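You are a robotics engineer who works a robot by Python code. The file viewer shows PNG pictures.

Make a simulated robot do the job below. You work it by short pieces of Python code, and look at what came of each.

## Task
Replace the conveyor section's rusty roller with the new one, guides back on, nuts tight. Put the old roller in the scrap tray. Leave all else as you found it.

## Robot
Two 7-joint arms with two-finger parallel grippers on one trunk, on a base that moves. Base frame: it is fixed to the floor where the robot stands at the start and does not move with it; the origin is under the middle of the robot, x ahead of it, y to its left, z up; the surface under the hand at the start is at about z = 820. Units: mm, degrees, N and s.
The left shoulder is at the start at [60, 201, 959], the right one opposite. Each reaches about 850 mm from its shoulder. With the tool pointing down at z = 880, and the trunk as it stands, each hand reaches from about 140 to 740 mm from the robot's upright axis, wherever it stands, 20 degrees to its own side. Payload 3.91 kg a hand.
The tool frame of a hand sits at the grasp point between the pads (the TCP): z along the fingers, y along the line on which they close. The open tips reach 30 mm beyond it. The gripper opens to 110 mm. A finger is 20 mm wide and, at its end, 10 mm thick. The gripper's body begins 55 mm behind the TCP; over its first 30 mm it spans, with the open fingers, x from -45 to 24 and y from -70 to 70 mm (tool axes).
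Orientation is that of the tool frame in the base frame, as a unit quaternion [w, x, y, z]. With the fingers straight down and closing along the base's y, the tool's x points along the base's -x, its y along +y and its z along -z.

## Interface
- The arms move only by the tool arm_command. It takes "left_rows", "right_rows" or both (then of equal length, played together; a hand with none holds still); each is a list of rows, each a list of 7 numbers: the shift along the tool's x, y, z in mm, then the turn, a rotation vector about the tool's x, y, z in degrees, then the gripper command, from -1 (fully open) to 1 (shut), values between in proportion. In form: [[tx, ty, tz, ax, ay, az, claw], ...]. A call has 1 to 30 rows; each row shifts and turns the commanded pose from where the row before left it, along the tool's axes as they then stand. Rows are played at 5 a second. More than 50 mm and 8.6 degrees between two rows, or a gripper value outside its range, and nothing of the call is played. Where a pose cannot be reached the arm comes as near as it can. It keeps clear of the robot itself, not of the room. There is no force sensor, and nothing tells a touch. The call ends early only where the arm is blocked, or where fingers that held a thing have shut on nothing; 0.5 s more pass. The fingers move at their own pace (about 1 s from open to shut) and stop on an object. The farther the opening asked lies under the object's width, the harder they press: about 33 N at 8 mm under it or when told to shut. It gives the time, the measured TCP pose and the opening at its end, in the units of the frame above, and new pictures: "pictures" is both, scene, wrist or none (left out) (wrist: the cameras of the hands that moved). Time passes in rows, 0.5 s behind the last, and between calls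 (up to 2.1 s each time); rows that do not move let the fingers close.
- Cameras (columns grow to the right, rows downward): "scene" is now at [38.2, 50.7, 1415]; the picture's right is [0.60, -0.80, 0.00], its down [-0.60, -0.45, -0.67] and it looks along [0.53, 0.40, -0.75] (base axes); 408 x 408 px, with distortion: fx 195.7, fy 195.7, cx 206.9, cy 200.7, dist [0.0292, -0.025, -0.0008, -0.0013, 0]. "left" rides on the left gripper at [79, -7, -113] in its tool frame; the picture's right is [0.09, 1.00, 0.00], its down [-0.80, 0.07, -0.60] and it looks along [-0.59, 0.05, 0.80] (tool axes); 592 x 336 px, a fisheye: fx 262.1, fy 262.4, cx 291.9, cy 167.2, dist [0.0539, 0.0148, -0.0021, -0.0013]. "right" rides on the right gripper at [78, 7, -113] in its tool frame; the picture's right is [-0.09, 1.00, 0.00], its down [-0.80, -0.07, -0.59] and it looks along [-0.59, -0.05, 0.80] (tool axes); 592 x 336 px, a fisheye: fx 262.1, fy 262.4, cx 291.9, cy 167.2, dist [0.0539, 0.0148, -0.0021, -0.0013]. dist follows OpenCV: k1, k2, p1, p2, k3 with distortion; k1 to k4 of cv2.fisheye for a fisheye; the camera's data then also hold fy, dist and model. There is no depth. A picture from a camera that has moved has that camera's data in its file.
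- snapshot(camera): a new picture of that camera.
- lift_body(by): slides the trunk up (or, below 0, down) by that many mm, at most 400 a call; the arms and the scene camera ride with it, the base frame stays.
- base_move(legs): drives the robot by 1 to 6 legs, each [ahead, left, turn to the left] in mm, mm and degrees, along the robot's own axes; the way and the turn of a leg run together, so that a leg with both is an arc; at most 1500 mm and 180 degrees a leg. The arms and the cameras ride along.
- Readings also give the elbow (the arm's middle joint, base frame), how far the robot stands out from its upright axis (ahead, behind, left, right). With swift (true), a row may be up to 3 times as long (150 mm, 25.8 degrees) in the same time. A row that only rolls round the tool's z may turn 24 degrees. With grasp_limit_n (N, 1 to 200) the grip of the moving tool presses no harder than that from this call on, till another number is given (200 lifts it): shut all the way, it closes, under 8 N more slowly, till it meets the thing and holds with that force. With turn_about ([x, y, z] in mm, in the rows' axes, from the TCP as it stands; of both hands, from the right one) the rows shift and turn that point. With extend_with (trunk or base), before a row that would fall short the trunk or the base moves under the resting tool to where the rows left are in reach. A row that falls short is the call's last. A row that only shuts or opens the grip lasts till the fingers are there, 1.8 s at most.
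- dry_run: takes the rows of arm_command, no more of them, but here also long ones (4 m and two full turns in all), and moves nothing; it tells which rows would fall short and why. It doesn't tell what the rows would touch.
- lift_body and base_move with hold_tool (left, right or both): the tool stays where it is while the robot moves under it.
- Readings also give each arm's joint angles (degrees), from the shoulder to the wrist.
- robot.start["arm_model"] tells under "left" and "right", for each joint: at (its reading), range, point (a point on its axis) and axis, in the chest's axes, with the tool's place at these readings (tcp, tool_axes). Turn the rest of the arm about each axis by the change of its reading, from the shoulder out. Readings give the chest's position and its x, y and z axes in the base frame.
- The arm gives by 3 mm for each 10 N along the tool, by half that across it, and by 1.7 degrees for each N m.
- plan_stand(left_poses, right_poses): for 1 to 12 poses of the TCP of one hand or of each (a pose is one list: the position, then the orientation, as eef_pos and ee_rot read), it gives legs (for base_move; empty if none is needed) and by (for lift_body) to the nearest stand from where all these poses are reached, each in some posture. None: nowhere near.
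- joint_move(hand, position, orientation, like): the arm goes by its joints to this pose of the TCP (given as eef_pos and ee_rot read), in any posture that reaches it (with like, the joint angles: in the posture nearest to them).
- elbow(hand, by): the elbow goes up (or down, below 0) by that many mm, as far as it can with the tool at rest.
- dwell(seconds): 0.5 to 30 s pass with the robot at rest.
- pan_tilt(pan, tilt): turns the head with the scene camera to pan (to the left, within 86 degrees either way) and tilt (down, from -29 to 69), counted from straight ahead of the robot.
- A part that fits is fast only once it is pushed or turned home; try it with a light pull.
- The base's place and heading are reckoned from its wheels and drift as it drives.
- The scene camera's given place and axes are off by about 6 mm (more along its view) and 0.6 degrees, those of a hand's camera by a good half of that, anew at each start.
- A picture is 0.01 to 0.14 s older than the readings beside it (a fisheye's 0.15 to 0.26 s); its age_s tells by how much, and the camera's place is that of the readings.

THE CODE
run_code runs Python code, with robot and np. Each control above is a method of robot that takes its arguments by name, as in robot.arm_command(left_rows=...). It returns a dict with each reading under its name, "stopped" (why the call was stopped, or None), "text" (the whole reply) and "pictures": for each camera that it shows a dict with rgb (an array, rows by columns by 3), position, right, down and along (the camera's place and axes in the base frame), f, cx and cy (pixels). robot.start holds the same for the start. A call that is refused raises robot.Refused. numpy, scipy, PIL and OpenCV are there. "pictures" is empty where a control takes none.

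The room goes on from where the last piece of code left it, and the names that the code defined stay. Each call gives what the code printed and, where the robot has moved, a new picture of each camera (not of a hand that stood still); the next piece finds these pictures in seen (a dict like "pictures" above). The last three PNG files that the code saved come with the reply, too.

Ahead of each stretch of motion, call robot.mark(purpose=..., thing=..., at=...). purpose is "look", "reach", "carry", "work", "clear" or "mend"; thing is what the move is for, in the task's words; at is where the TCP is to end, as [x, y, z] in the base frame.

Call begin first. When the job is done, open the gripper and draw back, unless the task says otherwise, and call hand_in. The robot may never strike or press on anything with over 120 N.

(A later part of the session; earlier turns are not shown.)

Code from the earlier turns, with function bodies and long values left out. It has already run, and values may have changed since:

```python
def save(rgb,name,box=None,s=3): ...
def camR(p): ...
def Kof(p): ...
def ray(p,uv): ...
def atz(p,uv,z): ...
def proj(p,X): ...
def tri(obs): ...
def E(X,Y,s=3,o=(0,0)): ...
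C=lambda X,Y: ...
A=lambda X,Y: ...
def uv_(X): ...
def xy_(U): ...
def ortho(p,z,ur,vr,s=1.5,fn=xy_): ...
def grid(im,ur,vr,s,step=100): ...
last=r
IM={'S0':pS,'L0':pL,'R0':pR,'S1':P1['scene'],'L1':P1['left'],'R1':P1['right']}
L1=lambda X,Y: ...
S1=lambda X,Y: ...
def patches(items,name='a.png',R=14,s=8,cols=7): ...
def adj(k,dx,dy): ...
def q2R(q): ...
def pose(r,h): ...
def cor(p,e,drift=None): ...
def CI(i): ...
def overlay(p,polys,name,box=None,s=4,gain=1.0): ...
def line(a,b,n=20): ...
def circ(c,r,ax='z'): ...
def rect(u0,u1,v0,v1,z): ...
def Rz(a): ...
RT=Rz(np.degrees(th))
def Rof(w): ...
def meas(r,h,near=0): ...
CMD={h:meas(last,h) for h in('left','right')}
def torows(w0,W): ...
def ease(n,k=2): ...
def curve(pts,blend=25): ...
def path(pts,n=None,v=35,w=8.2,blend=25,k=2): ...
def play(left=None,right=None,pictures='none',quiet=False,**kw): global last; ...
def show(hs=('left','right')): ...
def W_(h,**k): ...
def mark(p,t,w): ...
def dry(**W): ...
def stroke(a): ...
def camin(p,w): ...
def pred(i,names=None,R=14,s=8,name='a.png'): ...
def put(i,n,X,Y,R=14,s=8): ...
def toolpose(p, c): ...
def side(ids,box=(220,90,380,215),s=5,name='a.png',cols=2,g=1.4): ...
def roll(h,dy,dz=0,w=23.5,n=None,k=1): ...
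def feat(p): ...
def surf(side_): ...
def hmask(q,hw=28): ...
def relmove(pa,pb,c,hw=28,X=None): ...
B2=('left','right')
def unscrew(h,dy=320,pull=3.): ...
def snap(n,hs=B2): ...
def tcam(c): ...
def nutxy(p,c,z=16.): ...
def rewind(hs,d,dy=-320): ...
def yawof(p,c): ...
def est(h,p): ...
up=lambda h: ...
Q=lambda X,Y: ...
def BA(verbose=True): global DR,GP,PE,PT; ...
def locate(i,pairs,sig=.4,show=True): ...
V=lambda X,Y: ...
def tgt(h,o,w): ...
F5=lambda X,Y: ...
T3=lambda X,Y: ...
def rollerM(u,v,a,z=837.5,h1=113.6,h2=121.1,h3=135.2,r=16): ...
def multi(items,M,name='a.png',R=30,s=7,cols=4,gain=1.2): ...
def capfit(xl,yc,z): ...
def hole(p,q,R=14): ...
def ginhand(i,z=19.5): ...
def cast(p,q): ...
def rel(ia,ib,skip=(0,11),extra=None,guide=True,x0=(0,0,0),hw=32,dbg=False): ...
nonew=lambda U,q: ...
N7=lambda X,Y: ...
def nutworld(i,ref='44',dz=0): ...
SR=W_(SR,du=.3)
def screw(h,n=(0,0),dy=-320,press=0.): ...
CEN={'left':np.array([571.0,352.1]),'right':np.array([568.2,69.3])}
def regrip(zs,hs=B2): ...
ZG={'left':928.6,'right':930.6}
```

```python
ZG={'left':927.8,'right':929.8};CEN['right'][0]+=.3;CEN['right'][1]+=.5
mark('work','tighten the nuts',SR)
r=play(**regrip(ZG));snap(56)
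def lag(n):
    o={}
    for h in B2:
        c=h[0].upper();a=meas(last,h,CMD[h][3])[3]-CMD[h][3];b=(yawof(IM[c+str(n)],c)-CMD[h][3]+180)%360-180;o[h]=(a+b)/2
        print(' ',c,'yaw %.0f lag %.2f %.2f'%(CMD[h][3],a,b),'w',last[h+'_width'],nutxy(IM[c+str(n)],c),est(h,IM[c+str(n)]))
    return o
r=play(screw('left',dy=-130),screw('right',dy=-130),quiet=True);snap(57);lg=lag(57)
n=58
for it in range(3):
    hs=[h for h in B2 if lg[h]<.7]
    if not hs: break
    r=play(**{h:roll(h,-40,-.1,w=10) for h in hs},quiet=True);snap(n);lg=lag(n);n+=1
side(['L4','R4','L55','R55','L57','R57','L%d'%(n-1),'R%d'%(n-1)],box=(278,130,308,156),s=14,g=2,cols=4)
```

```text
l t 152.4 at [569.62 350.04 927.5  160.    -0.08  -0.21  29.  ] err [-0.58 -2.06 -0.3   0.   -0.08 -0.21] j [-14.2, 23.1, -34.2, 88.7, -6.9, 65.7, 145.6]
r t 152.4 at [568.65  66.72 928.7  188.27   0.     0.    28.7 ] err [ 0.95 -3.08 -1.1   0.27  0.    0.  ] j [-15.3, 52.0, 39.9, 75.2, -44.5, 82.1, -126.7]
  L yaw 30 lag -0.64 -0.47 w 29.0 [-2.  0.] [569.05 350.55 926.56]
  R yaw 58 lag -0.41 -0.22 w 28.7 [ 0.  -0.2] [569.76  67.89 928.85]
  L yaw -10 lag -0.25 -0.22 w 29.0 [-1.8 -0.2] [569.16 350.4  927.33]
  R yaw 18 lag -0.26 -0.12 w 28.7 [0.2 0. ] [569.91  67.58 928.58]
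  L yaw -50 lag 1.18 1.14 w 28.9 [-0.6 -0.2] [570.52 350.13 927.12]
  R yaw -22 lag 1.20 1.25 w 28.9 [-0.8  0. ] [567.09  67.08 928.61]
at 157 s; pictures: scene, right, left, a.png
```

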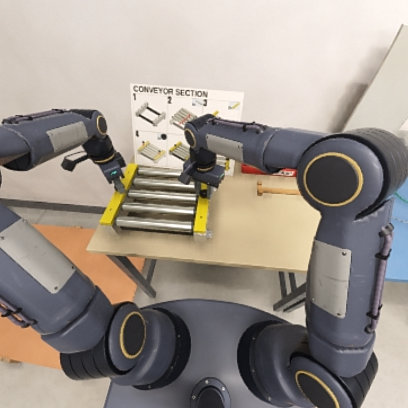

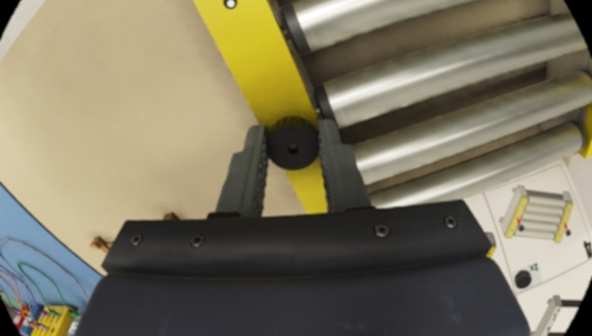

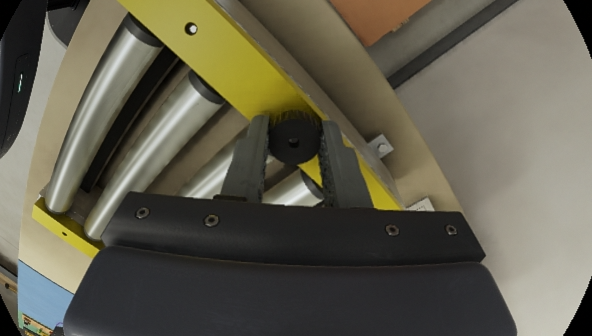

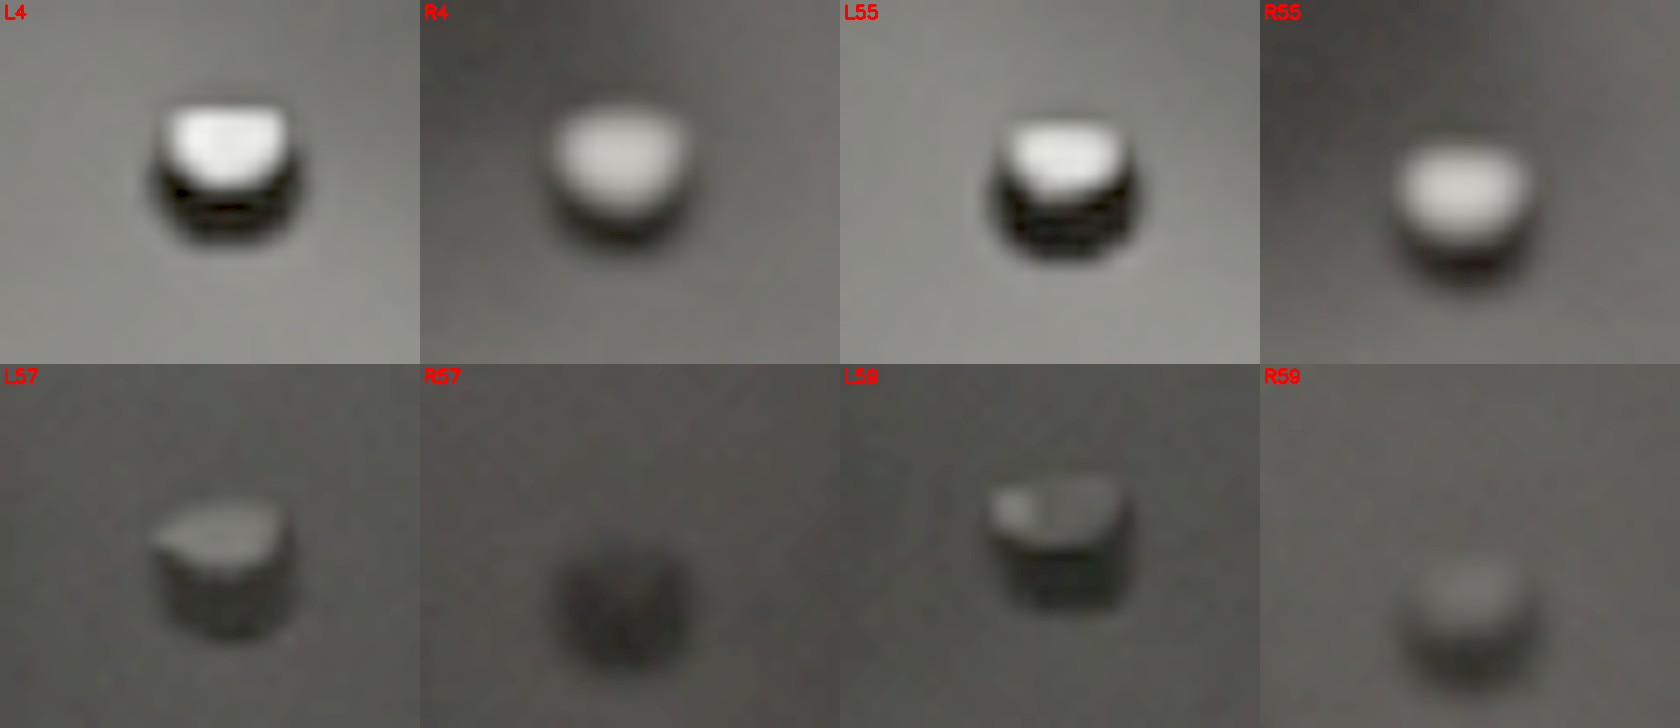

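```python
r=play(**{h:roll(h,-20,0,w=7) for h in B2},quiet=True);snap(60);lg=lag(60)
side(['L59','R59','L60','R60'])
```

```text
L yaw -70 lag 0.43 0.30 w 29.7 [-1.  -0.2] [568.9  351.02 926.84]
  R yaw -42 lag 0.47 0.49 w 29.3 [-2.2  0. ] [567.36  68.38 928.62]
at 159 s; pictures: scene, right, left, a.png
```

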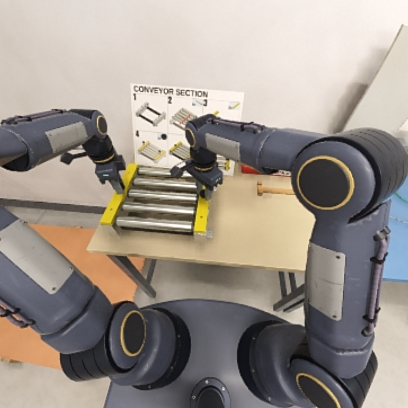

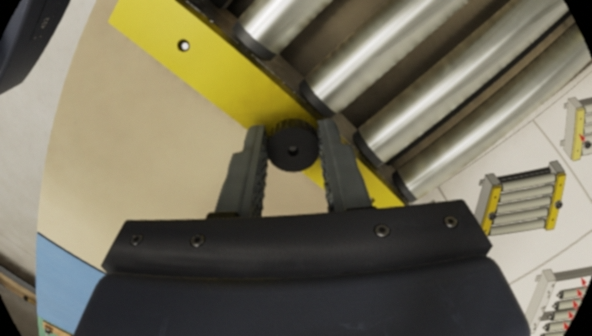

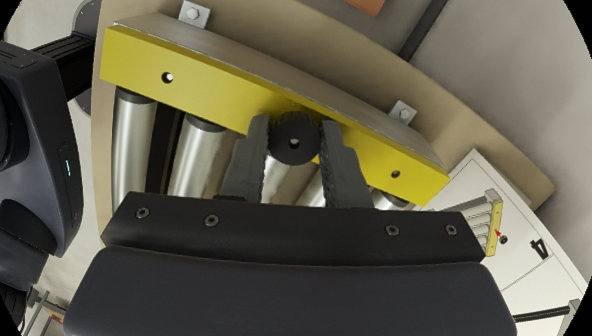

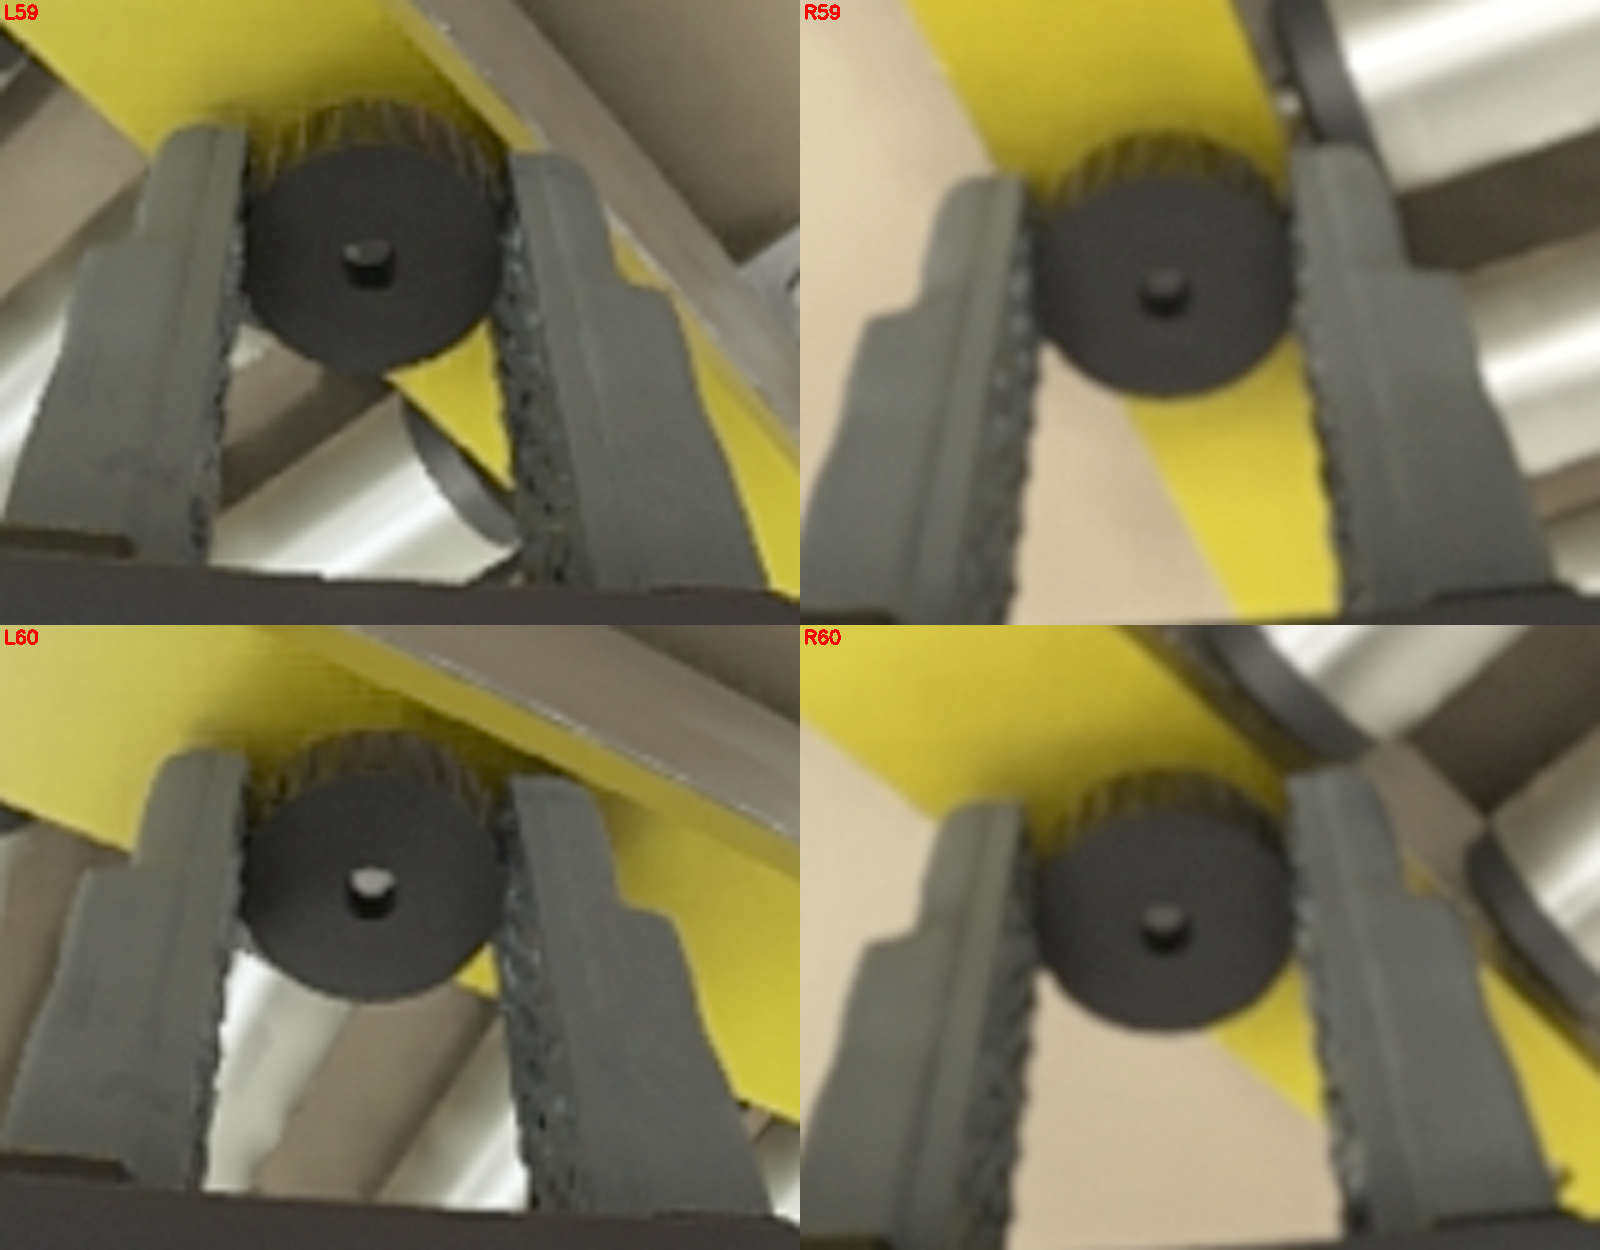

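```python
mark('work','check the nuts with a light pull',W_('right',dz=4))
r=play([W_('left',dz=d) for d in(2,4.3,4.5)],[W_('right',dz=d) for d in(2,3.8,4)]);snap(61)
for h in B2: c=h[0].upper();print(c,rel(c+'60',c+'61',skip=(0,)),nutxy(IM[c+'61'],c),est(h,IM[c+'61']))
side(['L4','R4','L61','R61'],box=(278,130,308,160),s=14,g=2,cols=4)
```

```text
l t 159.6 at [567.98 350.77 927.5  -69.83   0.16   0.32  29.7 ] err [-2.22 -1.33 -4.24  0.17  0.16  0.32] j [14.5, 20.5, 5.0, 88.6, -23.2, 69.3, -71.6]
r t 159.6 at [567.41  67.4  927.8  -41.67   0.31   0.08  29.4 ] err [-0.29 -2.4  -5.44  0.33  0.31  0.08] j [-42.3, 45.8, -8.1, 75.6, -10.5, 70.8, 82.2]
L [ 0.06  0.07  0.   -0.06  0.12 -0.22] [-1.  -0.2] [569.47 350.58 927.17]
R [ 0.   -0.03  0.06  0.06  0.03 -0.19] [-2.2  0. ] [567.9   68.26 928.49]
at 160 s; pictures: scene, a.png
```

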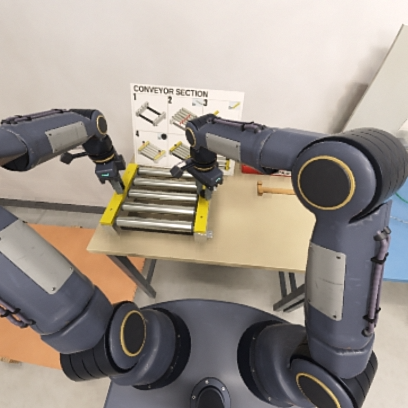

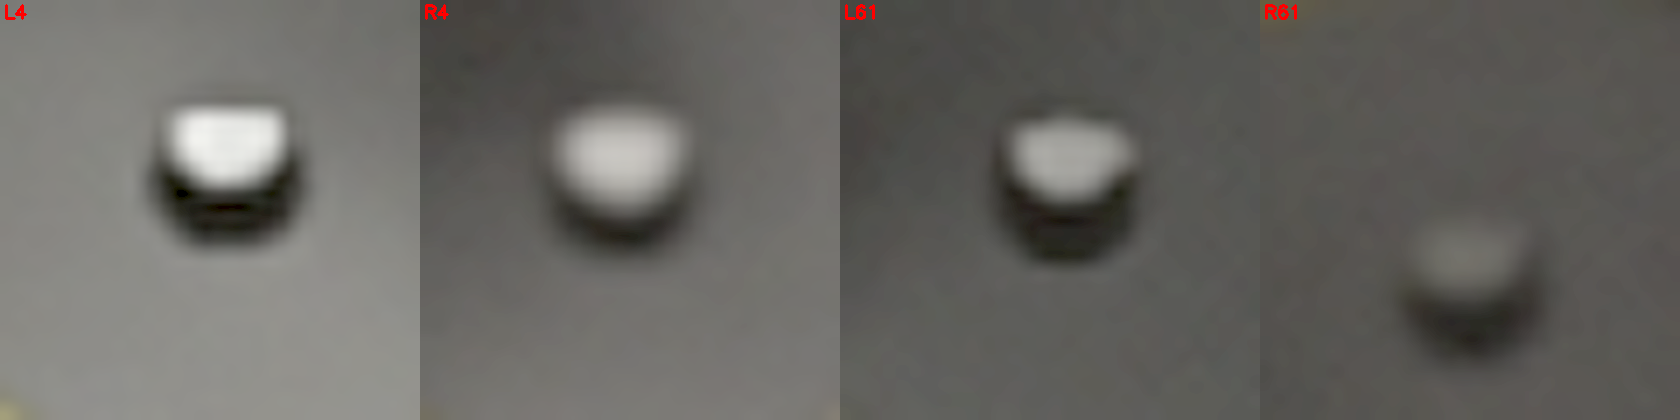

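```python
EL=np.array([500,420,1030,-25,0,0,110.]);ER=np.array([500,-10,1030,-5,0,0,110.])
mark('clear','the nuts',ER)
a=W_('left',o=52);b=W_('right',o=52)
pl=path([a,W_(a,z=985,o=80,dy=10),EL],v=30,blend=30,k=1);pr=path([b,W_(b,z=985,o=80,dy=10),ER],n=len(pl),v=30,blend=30,k=1)
r=play([a]+pl,[b]+pr);snap(62);IM['S62']=robot.snapshot(camera='scene')['pictures']['scene']
side(['S1','S62'],box=(80,80,360,280),s=3.3,g=1)
M=[]
for u,v in((569.05,67.5),(569.5,351.3)):
    M+=[rect(u-130,u+130,v-17,v+17,894.7),circ([u,v,912],15)]
for v in(95.8,323): M+=[circ([515.3,v,876.5],16,'v')]
overlay(CI('L62'),M,'b.png',(0,0,400,230),4);overlay(CI('R62'),M,'c.png',(250,0,592,230),4)
```

```text
l t 162.5 at [ 499.42  418.1  1031.6   -25.16   -0.04   -0.11  110.  ] err [-0.58 -1.9   1.6  -0.16 -0.04 -0.11] j [15.5, 6.6, -2.4, 83.4, -18.9, 83.7, -41.9]
r t 162.5 at [ 501.26  -14.12 1028.3    -5.17    0.4    -0.33  109.9 ] err [ 1.26 -4.12 -1.7  -0.17  0.4  -0.33] j [-39.1, 24.2, -0.8, 86.9, -15.4, 81.5, 47.3]
at 162 s; pictures: scene, right, left, a.png, b.png, c.png
```

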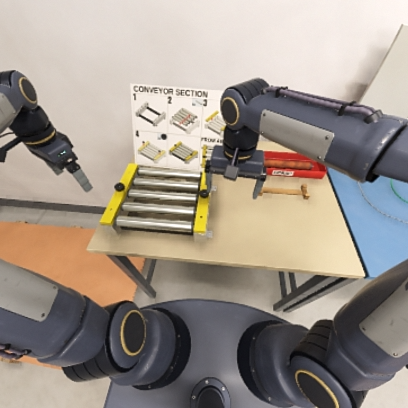

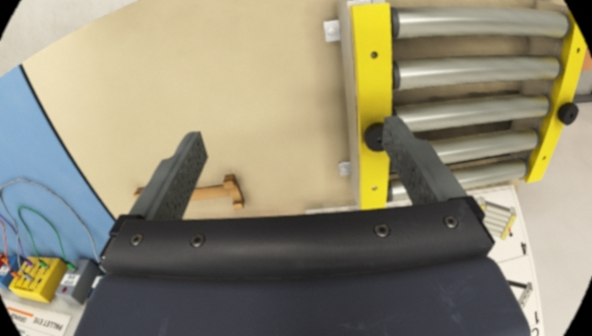

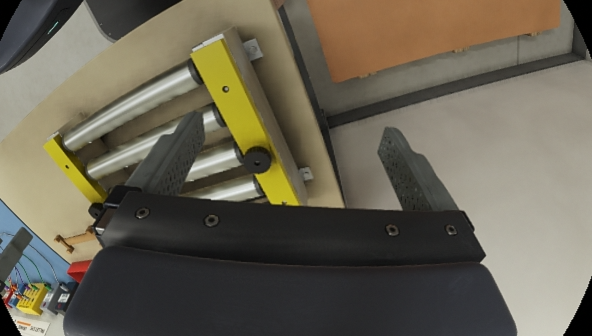

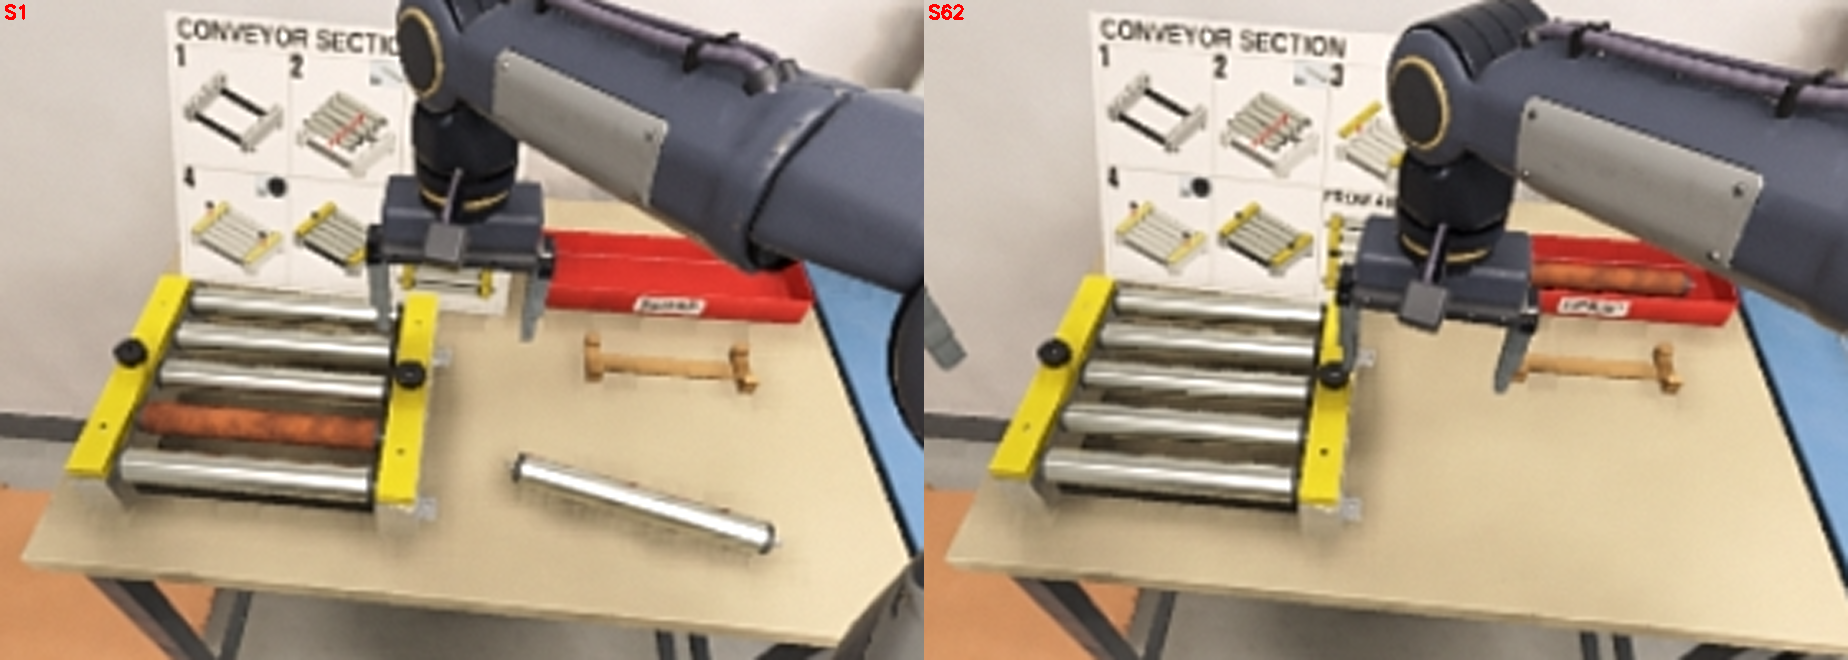

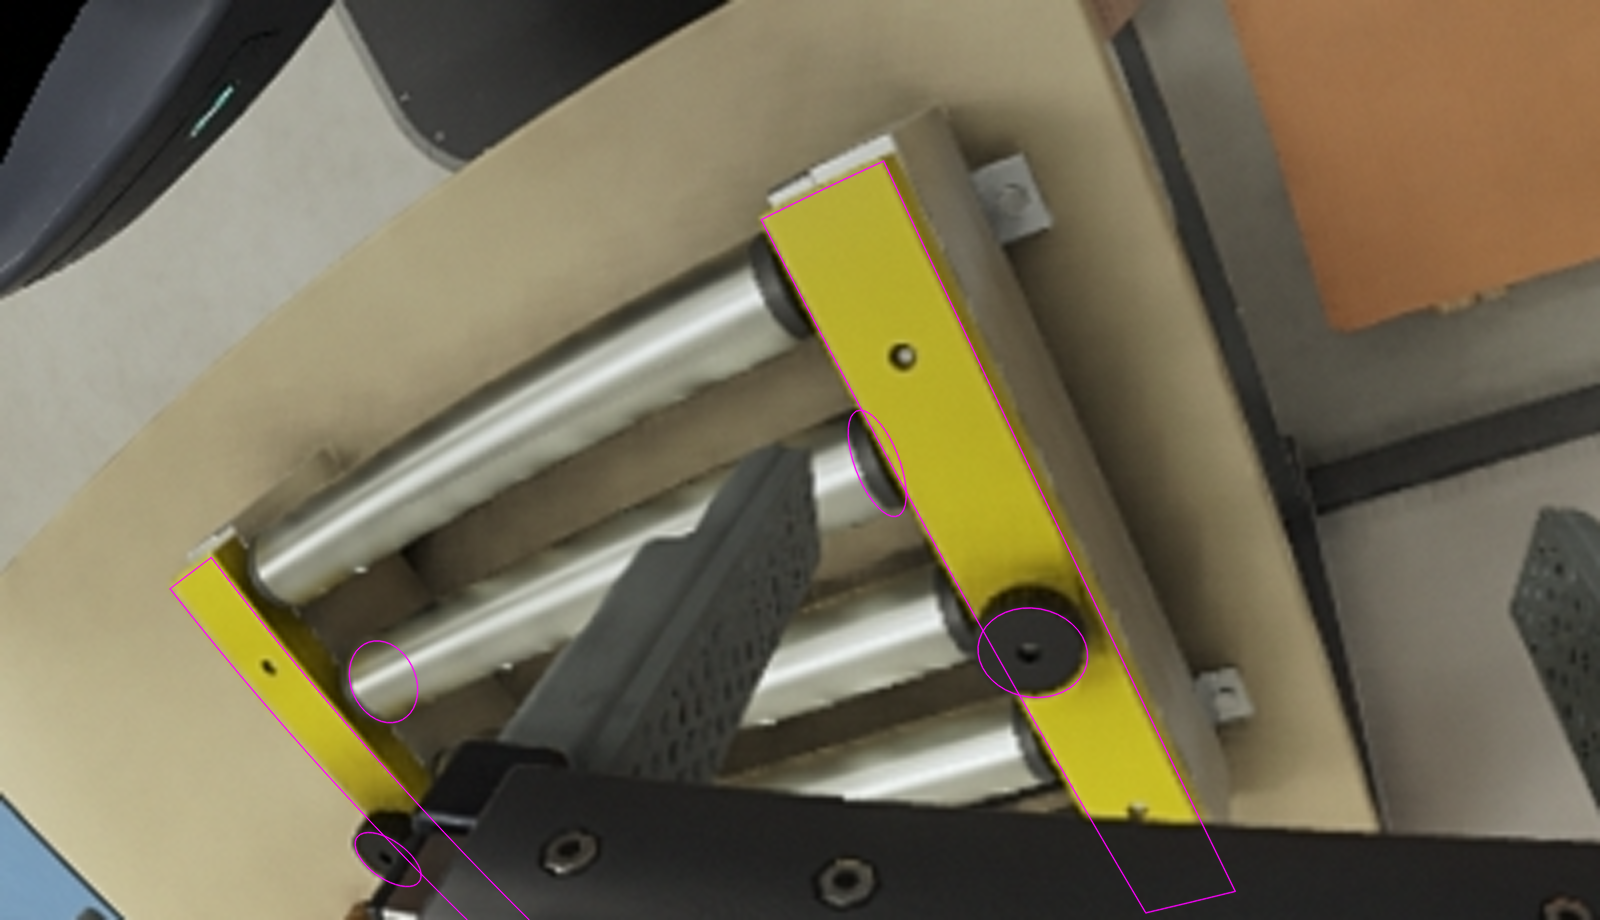

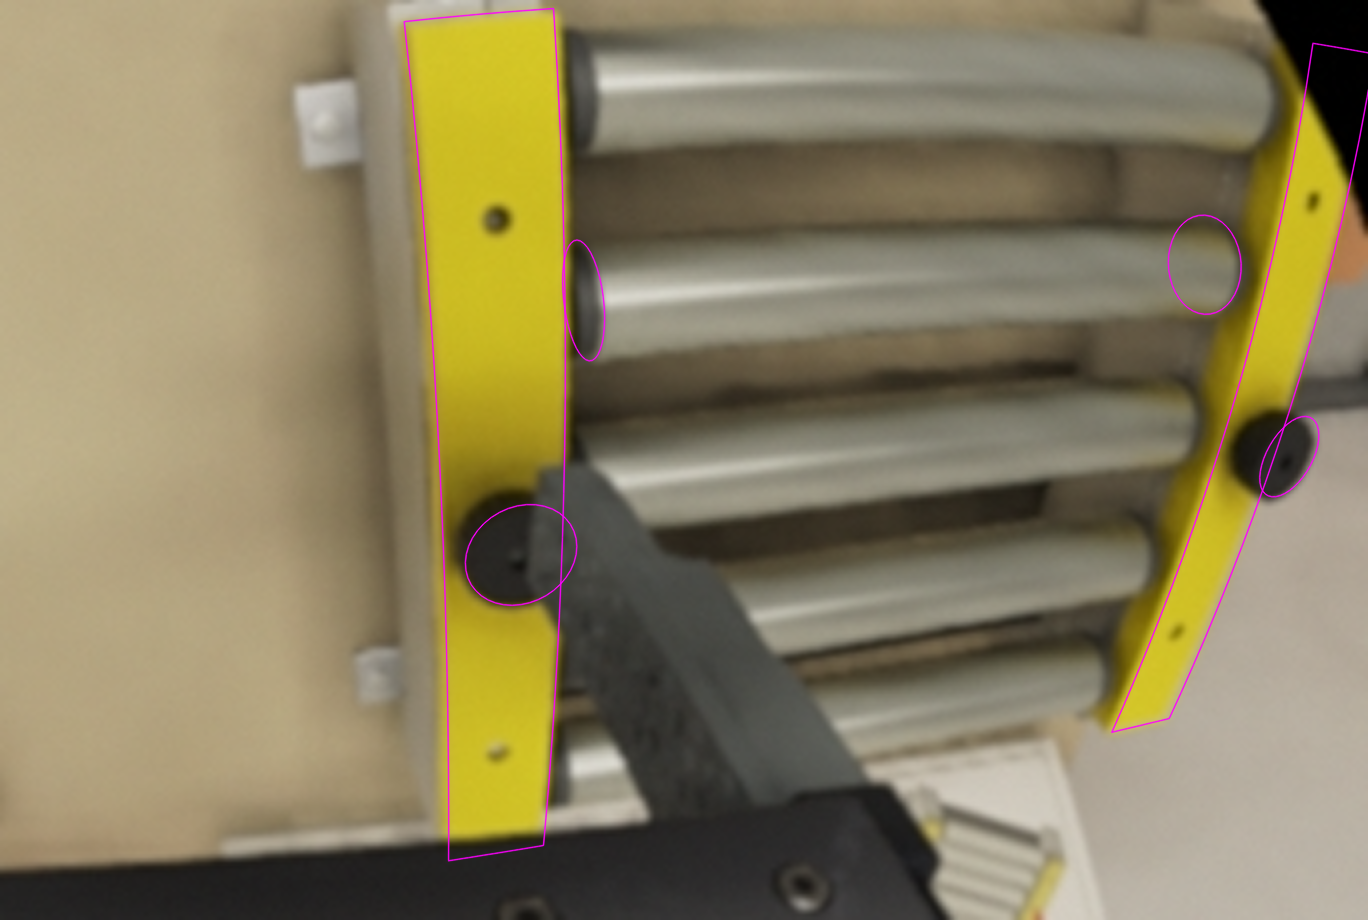

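Request:
hand_in()

```text
Handed in.
```

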